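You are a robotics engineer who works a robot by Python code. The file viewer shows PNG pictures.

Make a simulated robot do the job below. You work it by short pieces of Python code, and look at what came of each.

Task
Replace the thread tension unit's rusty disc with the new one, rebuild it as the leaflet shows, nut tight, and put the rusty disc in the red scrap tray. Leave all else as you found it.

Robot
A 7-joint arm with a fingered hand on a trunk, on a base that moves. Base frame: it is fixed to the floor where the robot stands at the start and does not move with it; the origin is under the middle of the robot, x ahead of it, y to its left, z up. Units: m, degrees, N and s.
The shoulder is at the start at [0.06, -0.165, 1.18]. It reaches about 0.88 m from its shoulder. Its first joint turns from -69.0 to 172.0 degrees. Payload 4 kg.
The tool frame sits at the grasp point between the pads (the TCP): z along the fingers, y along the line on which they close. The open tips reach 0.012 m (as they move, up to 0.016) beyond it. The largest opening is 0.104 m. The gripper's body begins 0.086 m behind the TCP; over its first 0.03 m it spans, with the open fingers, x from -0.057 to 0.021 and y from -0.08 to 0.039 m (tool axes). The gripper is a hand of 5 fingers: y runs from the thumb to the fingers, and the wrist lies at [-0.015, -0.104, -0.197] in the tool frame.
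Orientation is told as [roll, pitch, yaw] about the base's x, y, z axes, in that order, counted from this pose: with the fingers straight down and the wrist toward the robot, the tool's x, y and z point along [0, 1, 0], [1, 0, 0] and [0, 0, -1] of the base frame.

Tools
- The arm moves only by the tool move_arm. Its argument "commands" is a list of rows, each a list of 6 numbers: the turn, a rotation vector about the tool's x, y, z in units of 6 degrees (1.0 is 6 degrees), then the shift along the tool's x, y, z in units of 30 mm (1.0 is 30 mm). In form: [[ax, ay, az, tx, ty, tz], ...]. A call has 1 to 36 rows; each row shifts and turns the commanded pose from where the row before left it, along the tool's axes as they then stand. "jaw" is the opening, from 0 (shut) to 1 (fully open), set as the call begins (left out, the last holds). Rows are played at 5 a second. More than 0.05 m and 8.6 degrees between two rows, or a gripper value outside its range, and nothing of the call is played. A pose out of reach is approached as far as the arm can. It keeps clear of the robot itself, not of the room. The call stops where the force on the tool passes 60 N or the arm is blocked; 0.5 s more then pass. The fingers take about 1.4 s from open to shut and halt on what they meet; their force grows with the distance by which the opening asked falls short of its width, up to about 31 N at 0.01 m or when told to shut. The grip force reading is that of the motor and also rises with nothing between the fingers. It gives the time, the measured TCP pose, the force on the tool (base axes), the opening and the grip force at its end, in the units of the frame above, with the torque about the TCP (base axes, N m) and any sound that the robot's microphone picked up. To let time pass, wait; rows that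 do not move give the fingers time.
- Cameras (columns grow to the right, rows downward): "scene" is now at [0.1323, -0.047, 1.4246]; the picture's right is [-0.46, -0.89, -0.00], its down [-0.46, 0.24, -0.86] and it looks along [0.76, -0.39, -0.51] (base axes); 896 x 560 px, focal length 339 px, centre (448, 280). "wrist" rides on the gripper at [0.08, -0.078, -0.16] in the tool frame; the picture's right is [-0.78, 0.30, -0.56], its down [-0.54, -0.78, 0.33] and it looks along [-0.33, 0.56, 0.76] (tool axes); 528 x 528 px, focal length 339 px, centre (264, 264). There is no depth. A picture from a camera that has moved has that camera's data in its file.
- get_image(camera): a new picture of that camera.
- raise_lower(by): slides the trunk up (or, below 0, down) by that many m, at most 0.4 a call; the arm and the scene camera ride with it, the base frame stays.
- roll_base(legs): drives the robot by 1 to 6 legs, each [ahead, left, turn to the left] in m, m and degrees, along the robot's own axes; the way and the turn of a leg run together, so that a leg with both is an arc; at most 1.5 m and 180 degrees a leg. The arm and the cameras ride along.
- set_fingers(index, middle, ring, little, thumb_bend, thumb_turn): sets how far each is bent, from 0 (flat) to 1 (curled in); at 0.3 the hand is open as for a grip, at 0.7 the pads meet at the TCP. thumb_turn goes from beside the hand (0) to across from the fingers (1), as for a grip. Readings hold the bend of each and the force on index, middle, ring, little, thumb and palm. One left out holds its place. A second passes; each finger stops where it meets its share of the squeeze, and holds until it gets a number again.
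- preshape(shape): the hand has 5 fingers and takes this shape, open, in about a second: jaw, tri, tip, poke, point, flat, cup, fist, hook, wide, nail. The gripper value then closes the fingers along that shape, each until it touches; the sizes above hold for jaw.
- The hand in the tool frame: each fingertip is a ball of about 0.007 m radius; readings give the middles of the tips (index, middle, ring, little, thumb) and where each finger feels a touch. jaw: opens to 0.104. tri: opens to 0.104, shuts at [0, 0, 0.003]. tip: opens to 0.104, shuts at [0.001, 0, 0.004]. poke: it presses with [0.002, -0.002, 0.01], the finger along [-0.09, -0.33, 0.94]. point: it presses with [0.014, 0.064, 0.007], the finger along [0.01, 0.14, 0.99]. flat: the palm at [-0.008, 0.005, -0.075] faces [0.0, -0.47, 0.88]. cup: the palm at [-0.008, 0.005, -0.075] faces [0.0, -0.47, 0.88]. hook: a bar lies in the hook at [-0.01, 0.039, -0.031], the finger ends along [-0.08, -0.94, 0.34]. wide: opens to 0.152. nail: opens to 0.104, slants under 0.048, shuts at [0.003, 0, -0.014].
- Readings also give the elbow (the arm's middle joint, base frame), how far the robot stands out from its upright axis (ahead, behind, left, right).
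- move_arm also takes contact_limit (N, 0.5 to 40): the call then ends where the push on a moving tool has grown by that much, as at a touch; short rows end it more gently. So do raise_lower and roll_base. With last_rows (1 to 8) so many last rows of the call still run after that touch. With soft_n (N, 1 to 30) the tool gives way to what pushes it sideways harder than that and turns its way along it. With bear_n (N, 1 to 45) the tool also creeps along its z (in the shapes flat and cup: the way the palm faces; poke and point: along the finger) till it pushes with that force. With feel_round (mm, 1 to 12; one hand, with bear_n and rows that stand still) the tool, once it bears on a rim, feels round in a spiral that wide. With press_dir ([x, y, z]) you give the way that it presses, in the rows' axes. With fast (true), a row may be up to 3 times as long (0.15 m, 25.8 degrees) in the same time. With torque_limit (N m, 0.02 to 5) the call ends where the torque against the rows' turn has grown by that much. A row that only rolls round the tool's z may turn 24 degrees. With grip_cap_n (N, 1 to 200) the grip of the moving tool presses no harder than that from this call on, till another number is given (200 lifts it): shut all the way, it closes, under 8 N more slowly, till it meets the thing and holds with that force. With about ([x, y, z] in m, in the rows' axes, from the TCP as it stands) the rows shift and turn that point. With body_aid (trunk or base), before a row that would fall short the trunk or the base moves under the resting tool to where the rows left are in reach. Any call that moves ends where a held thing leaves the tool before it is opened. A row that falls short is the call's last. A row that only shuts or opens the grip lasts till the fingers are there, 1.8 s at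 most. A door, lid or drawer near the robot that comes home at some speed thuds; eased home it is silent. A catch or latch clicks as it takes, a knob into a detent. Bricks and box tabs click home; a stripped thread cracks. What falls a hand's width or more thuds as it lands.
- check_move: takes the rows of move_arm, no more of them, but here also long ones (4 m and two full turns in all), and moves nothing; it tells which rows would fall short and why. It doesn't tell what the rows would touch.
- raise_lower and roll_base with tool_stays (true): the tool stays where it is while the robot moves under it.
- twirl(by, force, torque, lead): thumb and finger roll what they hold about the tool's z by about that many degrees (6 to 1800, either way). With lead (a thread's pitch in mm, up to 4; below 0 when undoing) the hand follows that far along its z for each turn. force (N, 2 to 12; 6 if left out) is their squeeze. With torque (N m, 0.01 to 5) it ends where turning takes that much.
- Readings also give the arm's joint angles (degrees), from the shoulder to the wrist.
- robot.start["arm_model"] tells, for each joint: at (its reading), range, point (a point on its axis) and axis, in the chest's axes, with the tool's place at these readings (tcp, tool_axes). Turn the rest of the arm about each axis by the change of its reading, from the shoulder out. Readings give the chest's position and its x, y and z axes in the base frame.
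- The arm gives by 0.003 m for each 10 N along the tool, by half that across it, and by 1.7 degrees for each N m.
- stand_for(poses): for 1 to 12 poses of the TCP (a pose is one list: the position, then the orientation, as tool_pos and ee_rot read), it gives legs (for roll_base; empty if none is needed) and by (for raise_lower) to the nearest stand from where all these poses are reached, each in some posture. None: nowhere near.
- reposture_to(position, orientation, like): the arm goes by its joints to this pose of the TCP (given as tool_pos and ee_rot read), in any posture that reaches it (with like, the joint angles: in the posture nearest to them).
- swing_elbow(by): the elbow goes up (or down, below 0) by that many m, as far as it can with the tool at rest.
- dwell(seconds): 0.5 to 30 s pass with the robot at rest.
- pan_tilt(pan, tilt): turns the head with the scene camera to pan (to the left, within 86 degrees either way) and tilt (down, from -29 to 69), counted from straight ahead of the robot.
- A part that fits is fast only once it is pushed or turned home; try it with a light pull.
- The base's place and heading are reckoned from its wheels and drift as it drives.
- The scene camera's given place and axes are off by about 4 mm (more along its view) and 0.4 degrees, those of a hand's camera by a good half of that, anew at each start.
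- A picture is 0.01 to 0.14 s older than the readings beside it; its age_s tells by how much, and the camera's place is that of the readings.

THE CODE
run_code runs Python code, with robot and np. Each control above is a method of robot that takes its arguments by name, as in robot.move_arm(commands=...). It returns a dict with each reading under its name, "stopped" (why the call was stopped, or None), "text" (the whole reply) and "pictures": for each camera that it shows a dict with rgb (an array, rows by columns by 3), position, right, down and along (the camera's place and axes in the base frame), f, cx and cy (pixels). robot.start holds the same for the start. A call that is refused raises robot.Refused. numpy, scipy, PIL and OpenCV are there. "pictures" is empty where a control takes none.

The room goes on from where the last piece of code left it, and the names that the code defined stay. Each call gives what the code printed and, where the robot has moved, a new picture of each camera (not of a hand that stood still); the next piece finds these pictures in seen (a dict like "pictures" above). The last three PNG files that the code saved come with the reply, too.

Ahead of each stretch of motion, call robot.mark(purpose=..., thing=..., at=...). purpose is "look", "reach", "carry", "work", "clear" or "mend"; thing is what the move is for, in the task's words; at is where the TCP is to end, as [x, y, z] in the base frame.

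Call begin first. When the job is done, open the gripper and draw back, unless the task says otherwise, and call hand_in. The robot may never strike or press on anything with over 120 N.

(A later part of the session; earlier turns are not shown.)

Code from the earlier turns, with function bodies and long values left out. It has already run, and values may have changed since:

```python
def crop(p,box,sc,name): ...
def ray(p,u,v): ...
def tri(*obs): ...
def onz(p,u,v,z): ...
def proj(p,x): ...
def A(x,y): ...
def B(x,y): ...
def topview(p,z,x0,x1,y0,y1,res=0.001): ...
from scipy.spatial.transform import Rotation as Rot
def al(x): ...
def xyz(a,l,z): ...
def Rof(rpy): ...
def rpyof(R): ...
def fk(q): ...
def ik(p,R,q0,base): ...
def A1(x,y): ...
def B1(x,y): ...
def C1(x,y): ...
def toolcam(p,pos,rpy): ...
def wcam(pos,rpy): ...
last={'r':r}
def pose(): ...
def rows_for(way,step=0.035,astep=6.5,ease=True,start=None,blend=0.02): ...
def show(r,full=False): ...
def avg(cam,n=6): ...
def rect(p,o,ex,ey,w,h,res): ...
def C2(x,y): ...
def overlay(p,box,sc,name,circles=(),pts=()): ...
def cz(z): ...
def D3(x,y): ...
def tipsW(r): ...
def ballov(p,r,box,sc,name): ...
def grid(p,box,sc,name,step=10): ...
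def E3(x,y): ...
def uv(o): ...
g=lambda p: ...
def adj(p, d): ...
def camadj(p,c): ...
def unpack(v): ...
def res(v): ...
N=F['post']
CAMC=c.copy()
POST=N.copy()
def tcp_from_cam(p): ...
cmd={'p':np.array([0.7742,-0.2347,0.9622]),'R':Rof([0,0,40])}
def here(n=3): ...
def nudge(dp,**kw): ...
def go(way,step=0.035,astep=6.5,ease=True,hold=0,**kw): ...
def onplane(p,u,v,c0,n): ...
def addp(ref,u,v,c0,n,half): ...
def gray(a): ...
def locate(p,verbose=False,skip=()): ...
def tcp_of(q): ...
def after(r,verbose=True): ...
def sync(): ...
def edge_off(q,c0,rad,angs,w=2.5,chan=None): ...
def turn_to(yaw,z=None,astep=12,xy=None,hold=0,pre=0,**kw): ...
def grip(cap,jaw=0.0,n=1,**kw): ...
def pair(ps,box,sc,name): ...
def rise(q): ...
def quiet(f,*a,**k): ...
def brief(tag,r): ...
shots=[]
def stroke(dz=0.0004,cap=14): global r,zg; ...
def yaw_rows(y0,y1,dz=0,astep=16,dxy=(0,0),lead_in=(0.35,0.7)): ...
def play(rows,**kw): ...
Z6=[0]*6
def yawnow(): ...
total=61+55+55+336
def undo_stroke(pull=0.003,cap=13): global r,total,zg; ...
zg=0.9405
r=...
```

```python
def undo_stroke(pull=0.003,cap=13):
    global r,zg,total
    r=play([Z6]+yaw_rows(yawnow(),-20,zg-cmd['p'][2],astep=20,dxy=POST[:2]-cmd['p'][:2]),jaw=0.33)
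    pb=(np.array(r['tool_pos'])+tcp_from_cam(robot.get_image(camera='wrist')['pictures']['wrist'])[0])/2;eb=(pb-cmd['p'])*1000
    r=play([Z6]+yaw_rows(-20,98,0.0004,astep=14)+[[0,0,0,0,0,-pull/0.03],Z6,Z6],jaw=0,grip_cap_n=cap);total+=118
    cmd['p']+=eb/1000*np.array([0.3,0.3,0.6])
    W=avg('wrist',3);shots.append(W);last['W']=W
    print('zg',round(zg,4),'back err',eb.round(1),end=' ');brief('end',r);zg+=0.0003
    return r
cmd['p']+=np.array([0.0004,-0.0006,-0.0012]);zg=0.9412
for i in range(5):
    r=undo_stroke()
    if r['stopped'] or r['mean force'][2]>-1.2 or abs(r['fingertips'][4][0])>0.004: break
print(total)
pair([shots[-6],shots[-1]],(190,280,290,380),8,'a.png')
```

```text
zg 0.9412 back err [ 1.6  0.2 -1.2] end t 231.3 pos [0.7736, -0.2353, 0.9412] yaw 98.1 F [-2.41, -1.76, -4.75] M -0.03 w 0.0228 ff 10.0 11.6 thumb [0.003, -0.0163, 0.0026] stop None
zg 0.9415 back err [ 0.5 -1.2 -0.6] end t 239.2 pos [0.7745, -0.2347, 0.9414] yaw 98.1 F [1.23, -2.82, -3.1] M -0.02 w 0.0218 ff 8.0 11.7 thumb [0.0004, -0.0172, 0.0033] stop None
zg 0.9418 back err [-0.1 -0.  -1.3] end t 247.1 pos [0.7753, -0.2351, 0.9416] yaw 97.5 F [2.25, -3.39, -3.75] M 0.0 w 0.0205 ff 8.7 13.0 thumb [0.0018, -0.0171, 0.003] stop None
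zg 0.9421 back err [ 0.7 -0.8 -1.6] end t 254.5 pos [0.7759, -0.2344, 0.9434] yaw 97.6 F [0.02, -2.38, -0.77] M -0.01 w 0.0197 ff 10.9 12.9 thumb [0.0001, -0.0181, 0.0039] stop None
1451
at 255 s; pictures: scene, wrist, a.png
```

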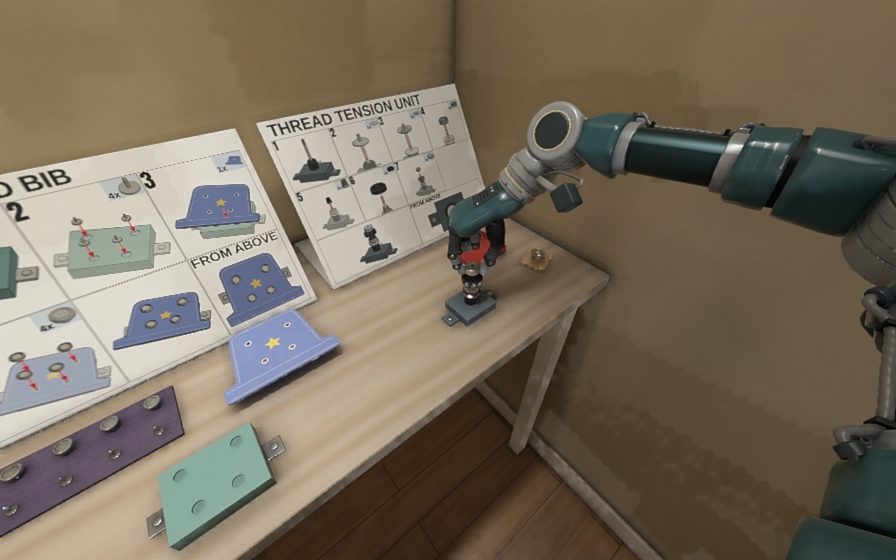

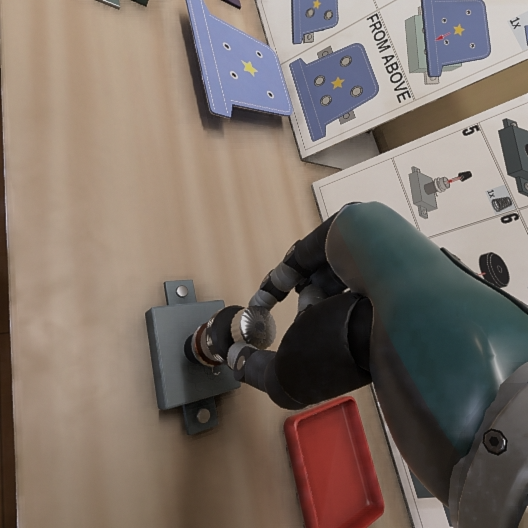

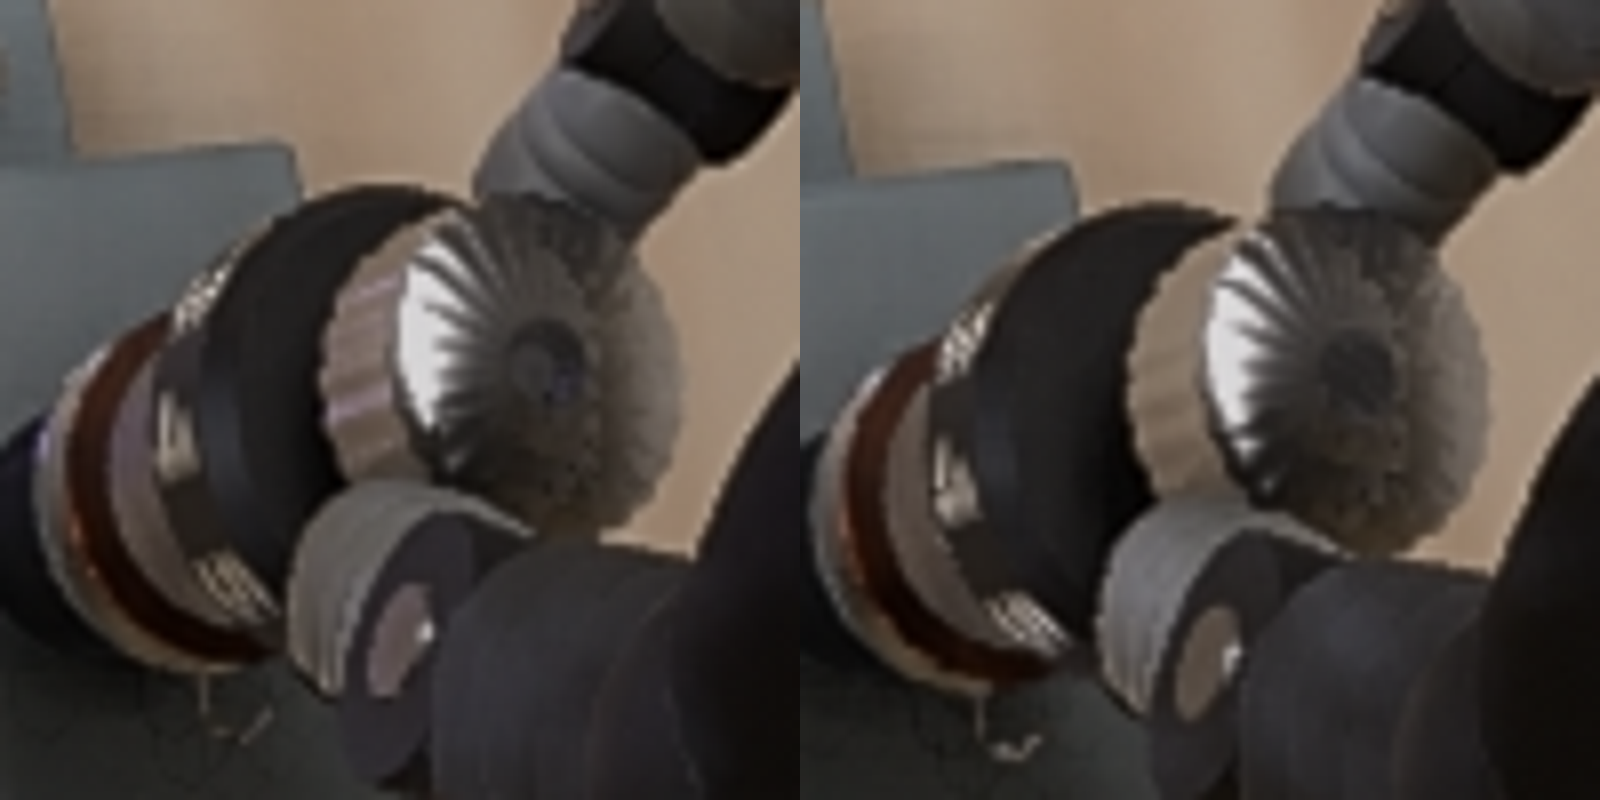

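```python
robot.mark(purpose="carry",thing="nut (lift off the post)",at=[POST[0],POST[1],0.962])
R_=cmd['R'];d=R_.T@np.array([0,-0.0005,0.005])/0.03
r=play([[0,0,0,*map(float,d/2)]]*2+[Z6,Z6],contact_limit=4);brief('lift',r);print(r['text'][-300:])
W=avg('wrist',3);shots.append(W)
pair([shots[-2],shots[-1]],(180,280,290,380),7,'a.png')
```

```text
lift t 256.3 pos [0.7739, -0.2338, 0.9502] yaw 97.6 F [0.08, -0.91, -0.73] M -0.02 w 0.0197 ff 11.9 11.9 thumb [0.0011, -0.0169, 0.0033] stop None
0.0, -40.0]
trunk travel left (down, up): [-0.565, 0.345]
robot x, y, heading: [0.2126, -0.2541, 15.0]
stands out: [0.61, 0.24, 0.24, 0.488]
chest position: [0.2162, -0.2549, 1.0693]
chest axes: [[0.965, 0.2624, -0.0027], [-0.2624, 0.965, 0.0028], [0.0033, -0.002, 1.0]]
head pan, tilt: [-10.1, 42.0]
at 256 s; pictures: scene, wrist, a.png
```

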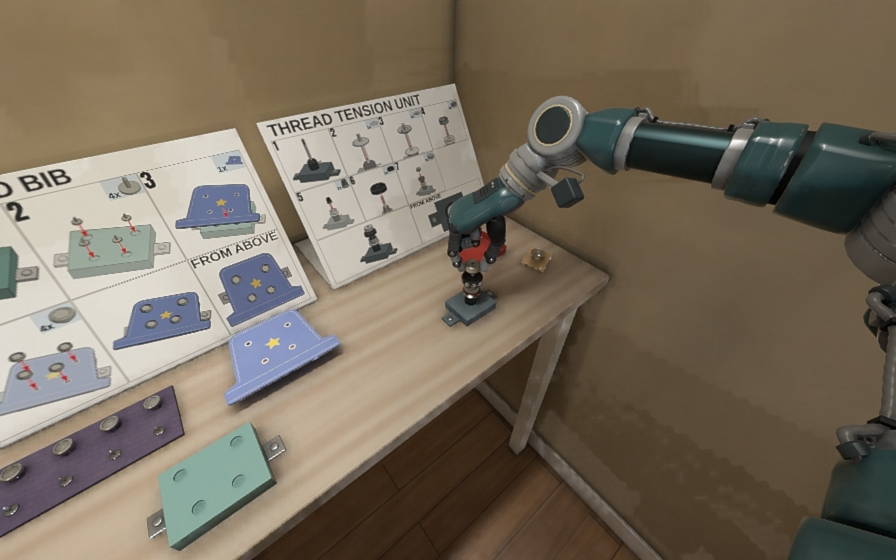

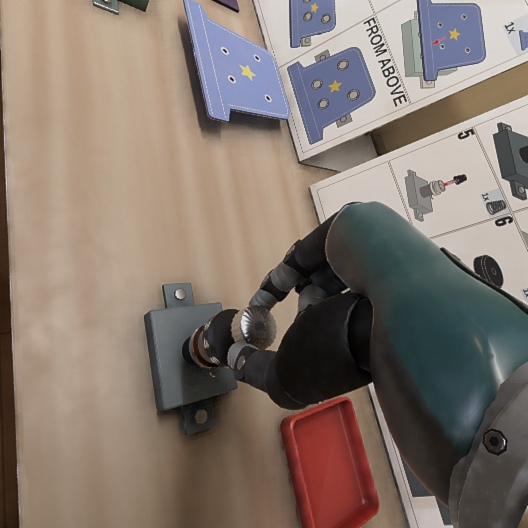

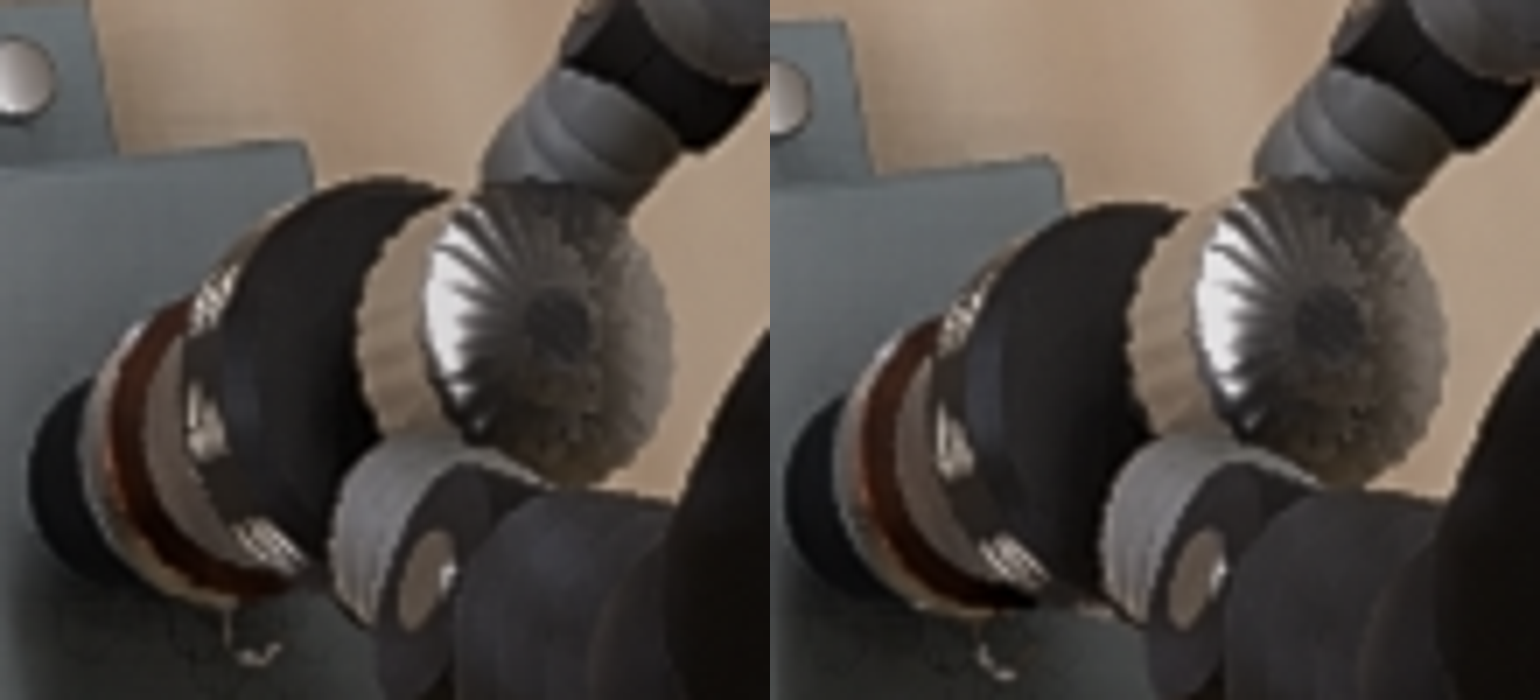

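```python
PK=dict(nut=xyz(0.35,-0.555,0),dial=xyz(0.44,-0.555,0),spring=xyz(0.35,-0.612,0),cup=xyz(0.44,-0.612,0))
def at(p,z): return np.array([p[0],p[1],z])
def curve(pts,n=40):
    # quadratic-blended polyline through waypoints (position, yaw)
    P=np.array([np.r_[p,y] for p,y in pts]);
    for _ in range(3):
        Q=[P[0]]
        for i in range(len(P)-1):
            if i>0: Q.append(0.75*P[i]+0.25*P[i+1])
            if i<len(P)-2: Q.append(0.25*P[i]+0.75*P[i+1])
        Q.append(P[-1]);P=np.array(Q)
    return [(p[:3],[0,0,p[3]]) for p in P[1:]]
def path(pts,step=0.03,astep=7.5):
    return rows_for(curve([(cmd['p'],yawnow())]+pts),step,astep,True,start=(cmd['p'],cmd['R']))
cmd['p']=np.array([0.7742,-0.2345,0.9505])
rows=[[0,0,0,0,0,-0.004/0.03],[0,0,0,0,0,-0.008/0.03]]
st=dict(cmd);cmd['p']=cmd['p']+[0,0,0.012]
rows+=path([(at(POST,0.985),90),(at(PK['nut'],0.975),45),(at(PK['nut'],0.875),40)]);cmd.update(st)
print(len(rows),robot.check_move(commands=rows)['text'])
for k,p in PK.items():
    print(k,p,ik(at(p,0.857),Rof([0,0,40]),np.array([-45,135,45,112,90,-40,40.]),(0.2162,-0.2549,15.2,1.07)))
```

```text
13 every row is in reach
fingertips at the last pose, as now bent (base frame): [[0.652, -0.135, 0.87], [0.643, -0.152, 0.933], [0.652, -0.167, 0.939], [0.659, -0.177, 0.945], [0.627, -0.156, 0.871]]
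nut [ 0.6399 -0.145   0.    ] (array([-62.0072, 143.5728,  56.3926, 131.7671,  55.0668, -52.59  ,  85.3474]), np.float64(5.722017558192215e-07), array([ 0.611 , -0.5088,  1.1948]))
dial [ 0.7036 -0.0813  0.    ] (array([-66.    , 147.    ,  60.1444, 117.0764,  62.1211, -46.6148,  73.9664]), np.float64(0.023760519139403344), array([ 0.6234, -0.487 ,  1.1822]))
spring [ 0.6802 -0.1853  0.    ] (array([-59.4243, 135.5848,  51.4077, 128.6326,  58.0062, -46.2151,  73.9117]), np.float64(4.98517706083173e-07), array([ 0.5915, -0.5538,  1.19  ]))
cup [ 0.7439 -0.1216  0.    ] (array([-64.9815, 147.    ,  55.9598, 110.8618,  66.4333, -42.7944,  66.7982]), np.float64(4.1347390153763354e-07), array([ 0.6218, -0.488 ,  1.1858]))
at 256 s; pictures: scene, wrist
```

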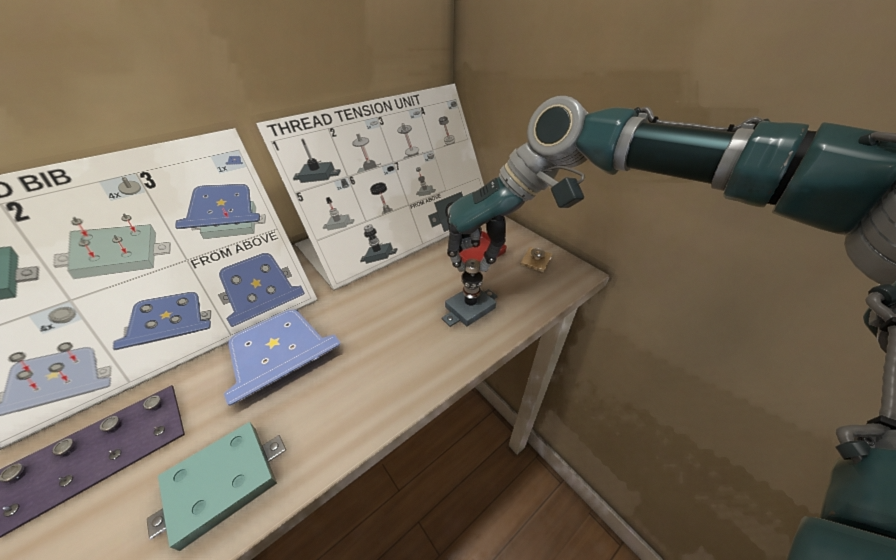

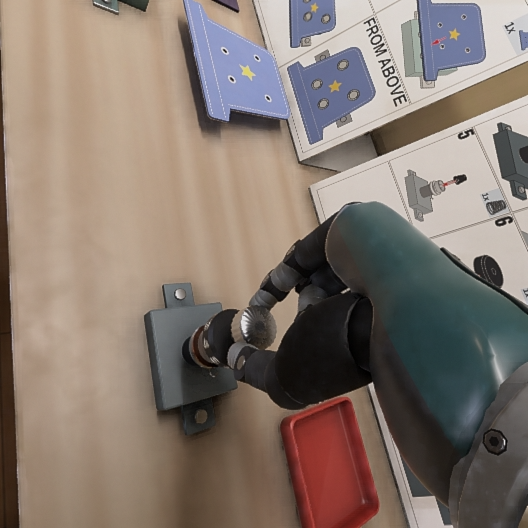

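```python
PK=dict(nut=xyz(0.335,-0.562,0),dial=xyz(0.375,-0.612,0),spring=xyz(0.415,-0.82,0),cup=xyz(0.345,-0.82,0))
for k,p in PK.items():
    print(k,p,ik(at(p,0.857),Rof([0,0,40]),np.array([-45,135,45,112,90,-40,40.]),(0.2162,-0.2549,15.2,1.07))[:2])
def lift_then(pts,up=(0.004,0.008),**kw):
    rows=[[0,0,0,0,0,-u/0.03] for u in up]
    st=dict(cmd);cmd['p']=cmd['p']+[0,0,sum(up)]
    rows+=path(pts,**kw);cmd.update(st);return rows
robot.mark(purpose="carry",thing="nut (set aside on the table)",at=at(PK['nut'],0.858).tolist())
r=play(lift_then([(at(POST,0.985),85),(at(PK['nut'],0.975),45),(at(PK['nut'],0.868),40)]));show(r);after(r)
Wn=last['W'];crop(Wn,(190,270,310,390),8,'a.png')
```

```text
nut [ 0.6343 -0.1605  0.    ] (array([-61.467 , 140.5594,  55.636 , 134.3372,  54.1708, -52.9814,  84.7414]), np.float64(5.898906386485219e-07))
dial [ 0.6979 -0.1676  0.    ] (array([-60.2498, 139.3276,  51.8969, 123.9214,  60.0537, -44.512 ,  73.0565]), np.float64(4.647552653240416e-07))
spring [ 0.8733 -0.2864  0.    ] (array([-63.2516, 131.1201,  47.3615,  91.6558,  99.0502, -32.1673,  14.0488]), np.float64(4.1738036162869637e-07))
cup [ 0.8238 -0.3359  0.    ] (array([-54.4117, 120.5091,  40.0008, 103.8192,  93.1904, -32.4401,  16.1819]), np.float64(2.621975539926543e-07))
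{'time': 259.6, 'stopped': None, 'tool_pos': [0.6347, -0.1606, 0.8663], 'ee_rot': [-0.1, -0.3, 40.3], 'wrist_force': [-0.5, -0.8, -0.8], 'moment': [-0.02, -0.02, 0.0], 'width': 0.0197, 'grasp_force': 12.8, 'finger forces': [11.8, 0.0, 0.0, 0.1, 11.8, 0.0], 'joint angles': [-54.3, 144.3, 50.3, 134.6, 55.5, -48.6, 88.4]} tips [0.0008, 0.0159, 0.0032] [0.0011, -0.0169, 0.0033]
  >> ['touch: [[0.0, 0.0117, 0.0039], -, -, -, [-0.0002, -0.0121, 0.0032]]', "joints allow a turn about the tool's z of: [20.0, -30.0]"]
  used [5, 6, 7, 9, 10, 18] corr [-0.01  0.03  0.04] [ 0.1  0.2 -0.1] rms 0.03973757700095511
  cmd [ 0.6343 -0.1605  0.868 ] vis [ 0.6346 -0.1597  0.8679] read-cmd [ 0.4 -0.1 -1.7] vis-cmd [ 0.3  0.8 -0.1] [ 0.01 -0.22 40.19] post in tool [-147.3   58.7  -71.9]
at 260 s; pictures: scene, wrist, a.png
```

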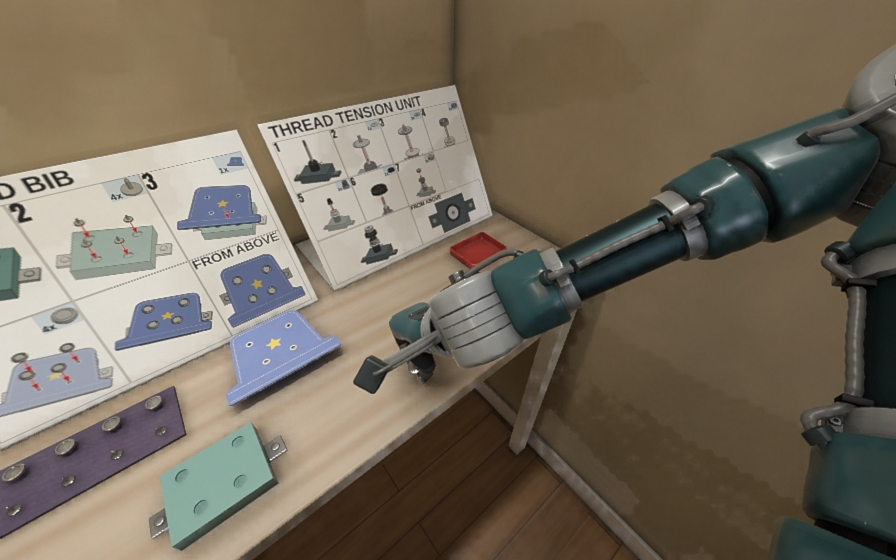

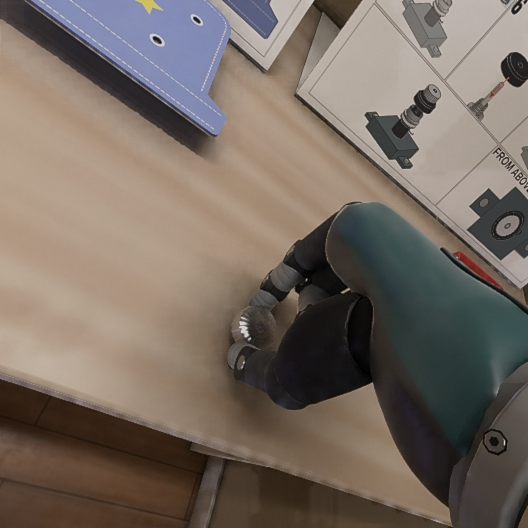

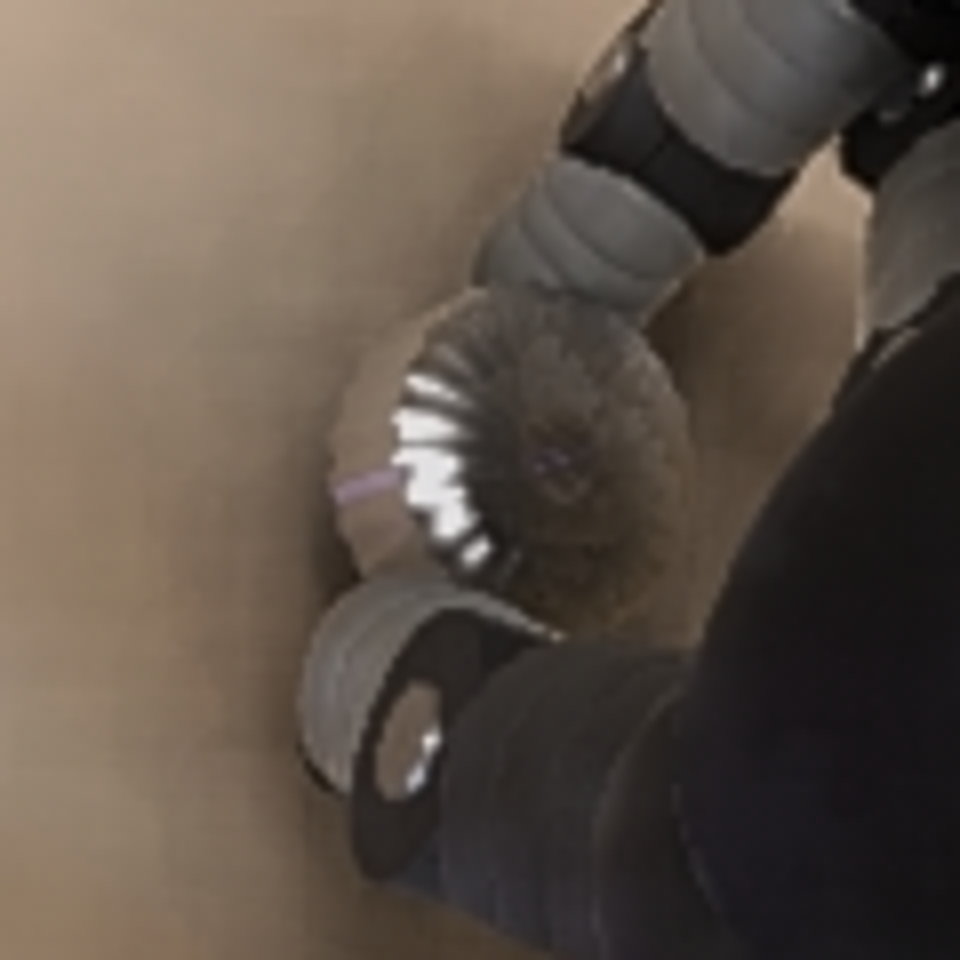

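```python
def down(dist,step=0.002,limit=2.0,**kw):
    n=int(round(dist/step));p0=cmd['p'].copy()
    r=play([[0,0,0,0,0,dist/n/0.03]]*n,contact_limit=limit,**kw);show(r)
    after(r)
    if r['stopped']: cmd['p']=np.array([p0[0],p0[1],(last['p'][2]+r['tool_pos'][2])/2])
    return r
r=down(0.016)
crop(last['W'],(190,270,310,390),8,'a.png')
```

```text
{'time': 261.0, 'stopped': "stopped in row 5: the force on the tool changed by as much as was asked; the commanded pose now lies on the row's line, as far along as the tool got", 'tool_pos': [0.6344, -0.1598, 0.8622], 'ee_rot': [-0.1, -0.2, 39.6], 'wrist_force': [-1.1, -0.5, 1.6], 'moment': [-0.01, 0.03, 0.01], 'width': 0.0198, 'grasp_force': 12.8, 'finger forces': [12.1, 0.0, 0.0, 0.1, 13.5, 0.0], 'joint angles': [-55.3, 144.6, 50.1, 134.4, 54.4, -49.0, 89.5]} tips [0.0008, 0.0159, 0.0032] [0.0011, -0.0169, 0.0033]
  >> ['touch: [[-0.0003, 0.0125, 0.0037], -, -, -, [0.0014, -0.0132, 0.0034]]', "joints allow a turn about the tool's z of: [20.0, -30.0]", "stopped in row 5: the force on the tool changed by as much as was asked; the commanded pose now lies on the row's line, as far along as the tool got"]
  used [5, 6, 7, 9, 10, 18] corr [0.08 0.03 0.03] [0.9 0.4 0.4] rms 0.07737543290630257
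  cmd [ 0.6343 -0.1605  0.852 ] vis [ 0.6349 -0.1593  0.8622] read-cmd [ 0.1  0.7 10.2] vis-cmd [ 0.6  1.2 10.2] [ 0.08 -0.17 39.71] post in tool [-146.8   59.4  -77.8]
at 261 s; pictures: scene, wrist, a.png
```

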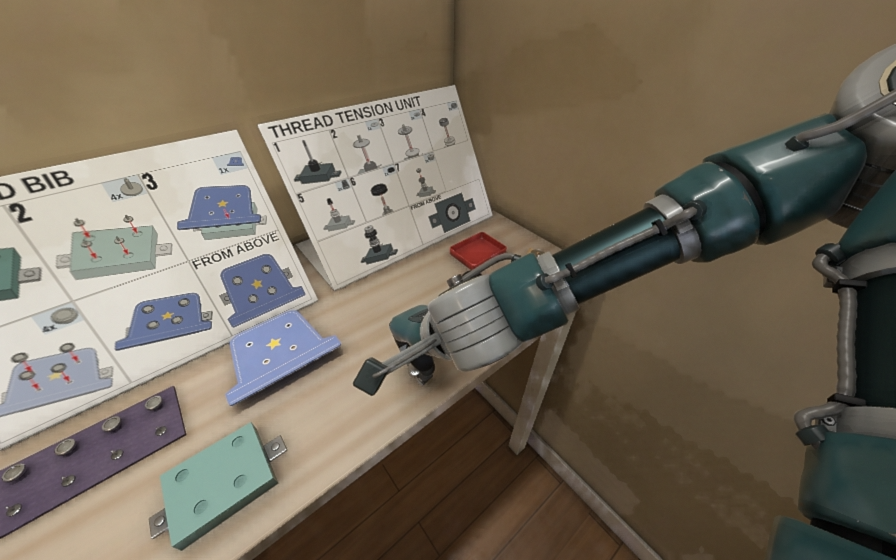

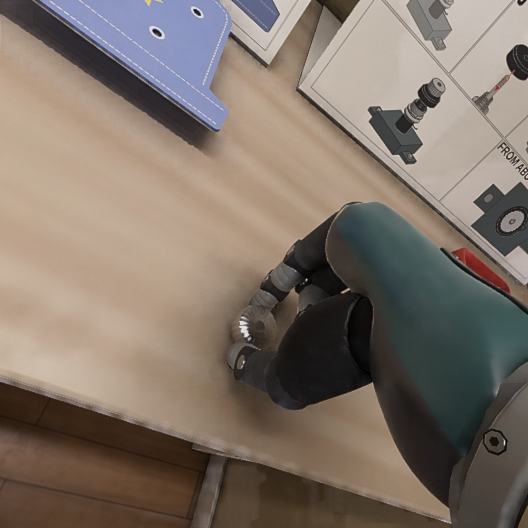

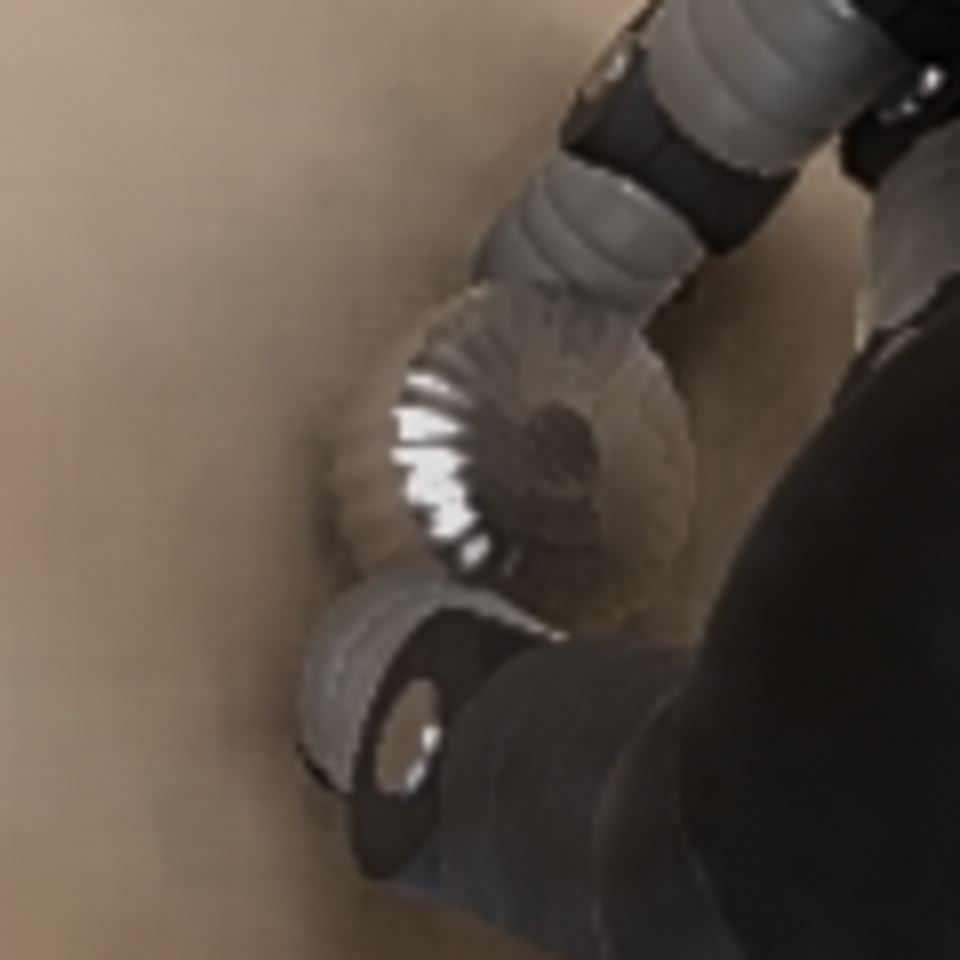

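```python
ZTOUCH=0.8622
robot.mark(purpose="clear",thing="nut (let go on the table)",at=at(PK['nut'],0.863).tolist())
r=play([[0,0,0,0,0,-0.0005/0.03],Z6,Z6],jaw=0.36);show(r);after(r)
Wnut=last['W'];qnut=last['q'];crop(Wnut,(190,270,310,390),8,'a.png')
robot.mark(purpose="reach",thing="dial of the tension unit",at=at(POST,0.958).tolist())
r=play(lift_then([(at(PK['nut'],0.975),40),(at(POST,0.985),40),(at(POST,0.958),40)],up=(0.006,0.014)),jaw=0.46);show(r);after(r)
q12=last['q']
C2_=[(cz(0.9399),0.0025),(cz(0.9325),0.015),(cz(0.9285),0.0175),(cz(0.9205),0.0175),(cz(N[2]-0.046),0.0145),(cz(0.8668),0.011)]
overlay(q12,(170,290,280,390),10,'b.png',C2_)
```

```text
{'time': 262.7, 'stopped': None, 'tool_pos': [0.6333, -0.1621, 0.8631], 'ee_rot': [-0.1, -0.2, 39.6], 'wrist_force': [-0.5, 0.4, 0.0], 'moment': [0.0, -0.01, -0.01], 'width': 0.0375, 'grasp_force': 0.0, 'finger forces': [0.1, 0.0, 0.0, 0.1, 0.6, 0.0], 'joint angles': [-55.2, 144.5, 50.1, 134.6, 54.4, -49.1, 89.6]} tips [0.0001, 0.0255, 0.0048] [-0.0001, -0.0268, 0.0032]
  >> ['mean force: [-0.25, -0.18, 0.89]', 'touch: [-, -, -, -, [0.0037, -0.0305, 0.0125]]', "joints allow a turn about the tool's z of: [20.0, -30.0]"]
  used [5, 6, 7, 9, 10] corr [ 0.1  -0.    0.05] [0.6 0.5 0.6] rms 0.07246907628507547
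  cmd [ 0.6343 -0.1605  0.8627] vis [ 0.6339 -0.1601  0.8628] read-cmd [-1.  -1.6  0.4] vis-cmd [-0.4  0.5  0.1] [ 0.04 -0.12 39.74] post in tool [-147.    60.5  -77.2]
{'time': 265.6, 'stopped': None, 'tool_pos': [0.7719, -0.2339, 0.9582], 'ee_rot': [-0.1, -0.2, 39.6], 'wrist_force': [-0.4, 0.3, 1.3], 'moment': [0.02, 0.02, 0.0], 'width': 0.0462, 'grasp_force': 0.1, 'finger forces': [0.1, 0.0, 0.1, 0.0, 0.1, 0.0], 'joint angles': [-47.7, 130.2, 51.7, 112.1, 90.9, -45.6, 37.2]} tips [0.0004, 0.0308, 0.0039] [-0.0002, -0.0321, 0.003]
  >> ["joints allow a turn about the tool's z of: [80.0, -100.0]"]
  used [0, 1, 2, 3, 4, 5, 6, 7, 8, 9, 10, 11, 12, 13, 14, 15, 16, 17, 18, 19] corr [0.07 0.06 0.02] [-0.6  0.6 -0.3] rms 0.045213380169000575
  cmd [ 0.7742 -0.2345  0.958 ] vis [ 0.7725 -0.2338  0.9577] read-cmd [-2.3  0.6  0.2] vis-cmd [-1.7  0.8 -0.3] [ 0.09 -0.09 39.74] post in tool [-1.7  0.8 17.7]
at 266 s; pictures: scene, wrist, a.png, b.png
```

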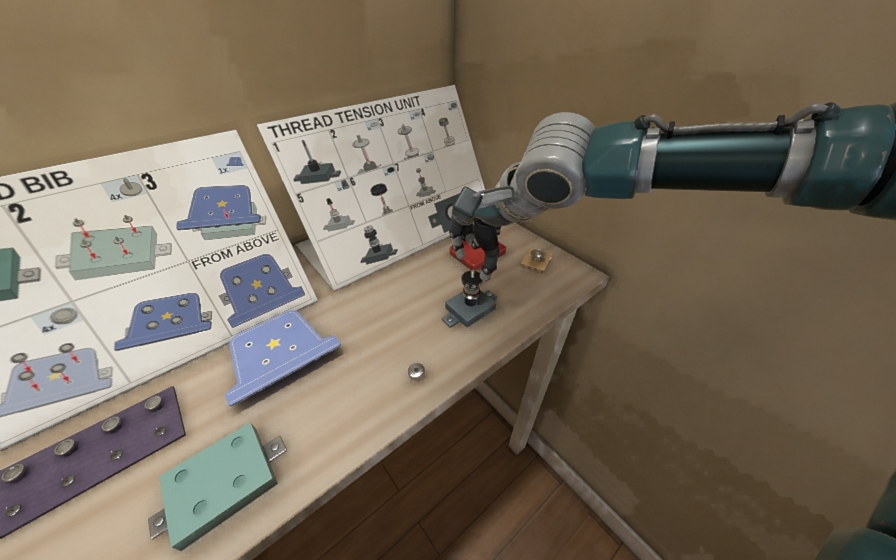

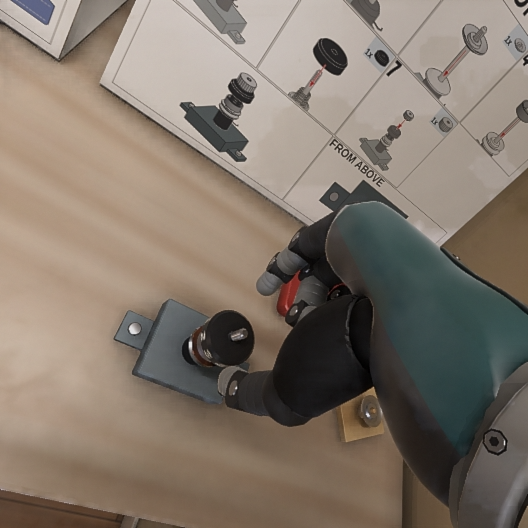

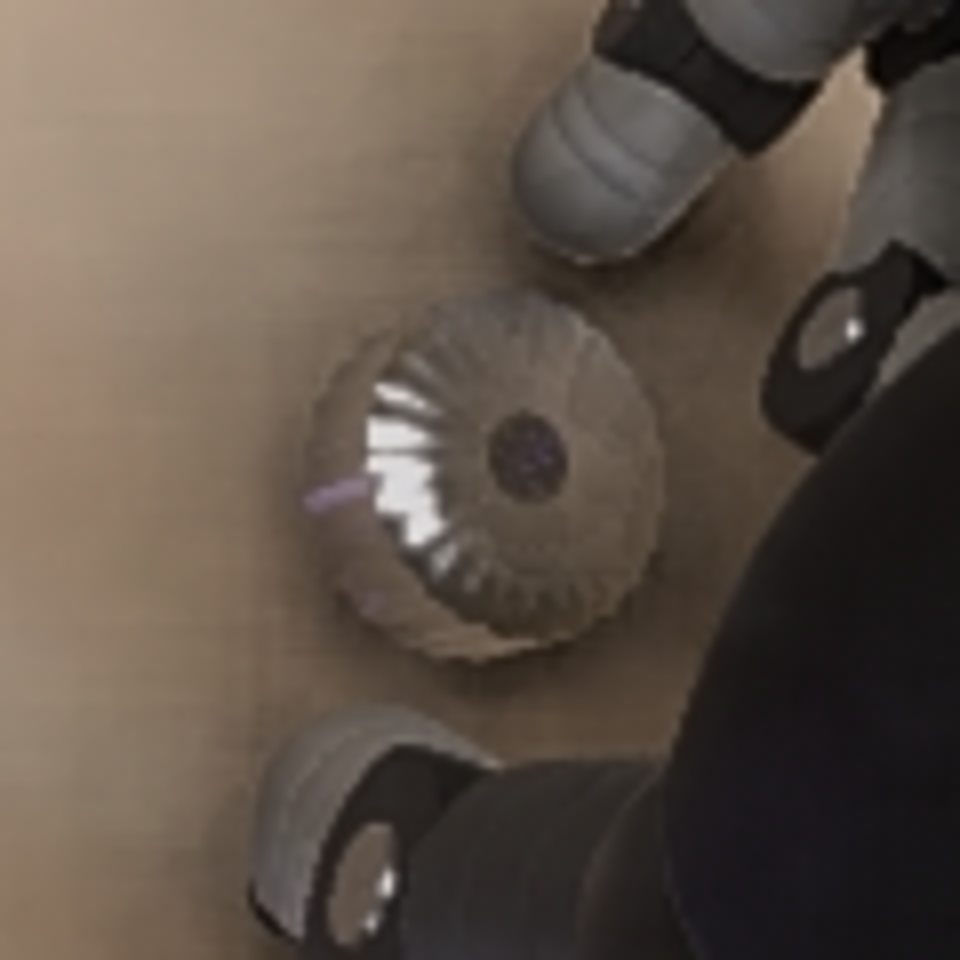

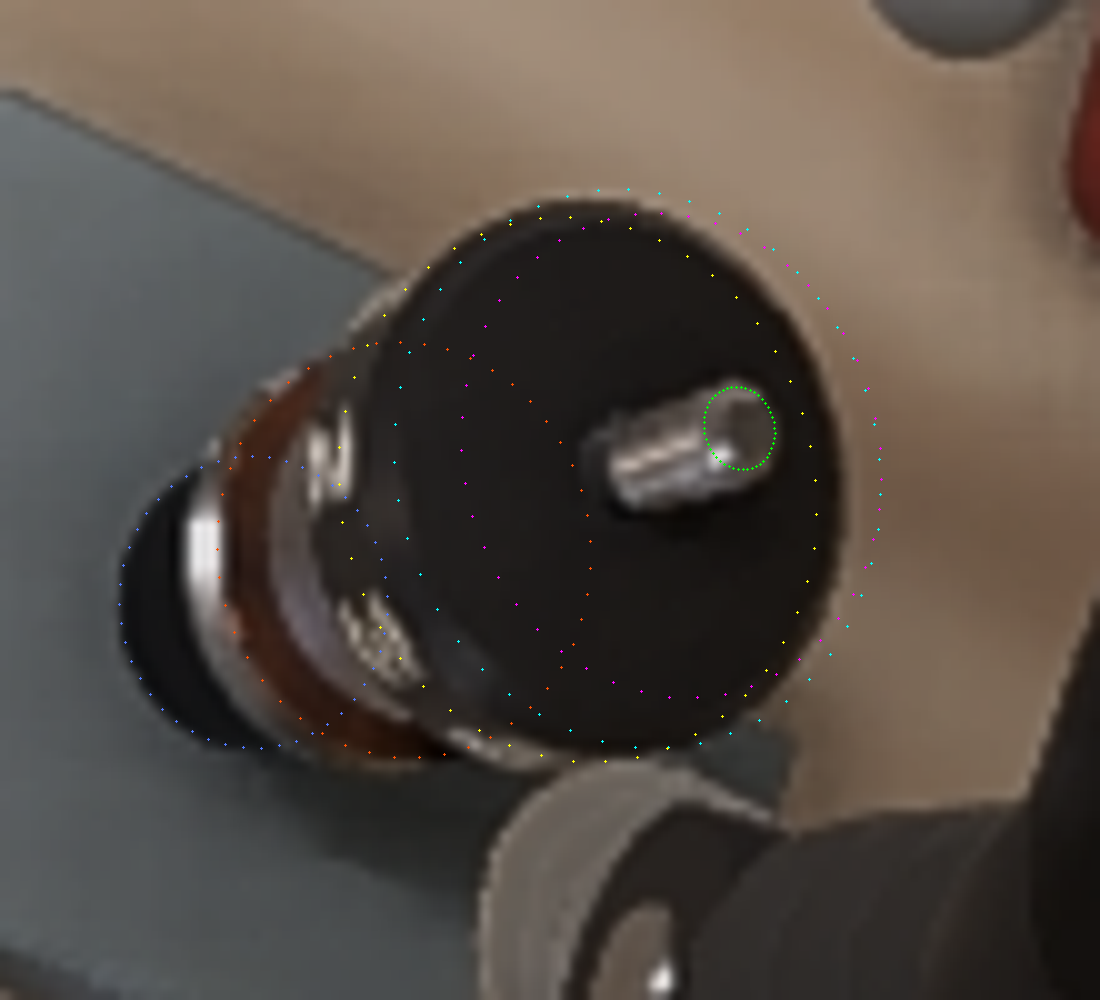

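```python
C2_=[(cz(0.9399),0.0025),(cz(0.9289),0.015),(cz(0.9255),0.0175),(cz(0.917),0.0175),(cz(0.894),0.0145),(cz(0.8668),0.011)]
overlay(q12,(170,290,280,390),10,'a.png',C2_)
def absorb(g=1.0):
    cmd['p']=cmd['p']+g*(last['p']-cmd['p'])
def line(p,step=0.008,**kw):
    r=play(rows_for([(p,None)],step,6,True,start=(cmd['p'],cmd['R'])),**kw);show(r);after(r);return r
absorb(0.8)
robot.mark(purpose="reach",thing="dial of the tension unit",at=at(POST,0.9265).tolist())
r=line(at(POST,0.9265),step=0.01)
overlay(last['q'],(190,270,300,380),10,'b.png',C2_)
```

```text
{'time': 266.9, 'stopped': None, 'tool_pos': [0.7752, -0.2342, 0.9276], 'ee_rot': [-0.1, -0.2, 39.6], 'wrist_force': [-0.7, 0.6, 0.3], 'moment': [0.02, 0.01, -0.01], 'width': 0.0462, 'grasp_force': 0.0, 'finger forces': [0.0, 0.1, 0.0, 0.0, 0.0, 0.1], 'joint angles': [-50.4, 130.5, 49.4, 112.8, 85.9, -42.1, 40.3]} tips [0.0004, 0.0308, 0.0039] [-0.0002, -0.0321, 0.003]
  >> ["joints allow a turn about the tool's z of: [70.0, -100.0]"]
  used [0, 1, 2, 3, 4, 5, 6, 7, 8, 9, 10, 11, 12, 13, 14, 15, 16, 18] corr [-0.    0.04  0.04] [-0.  0.  0.] rms 0.09005002271942042
  cmd [ 0.7742 -0.2345  0.9265] vis [ 0.7745 -0.2343  0.9263] read-cmd [1.  0.3 1.1] vis-cmd [ 0.3  0.3 -0.2] [ 0.08 -0.13 39.71] post in tool [ -0.   -0.3 -13.7]
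at 267 s; pictures: scene, wrist, a.png, b.png
```

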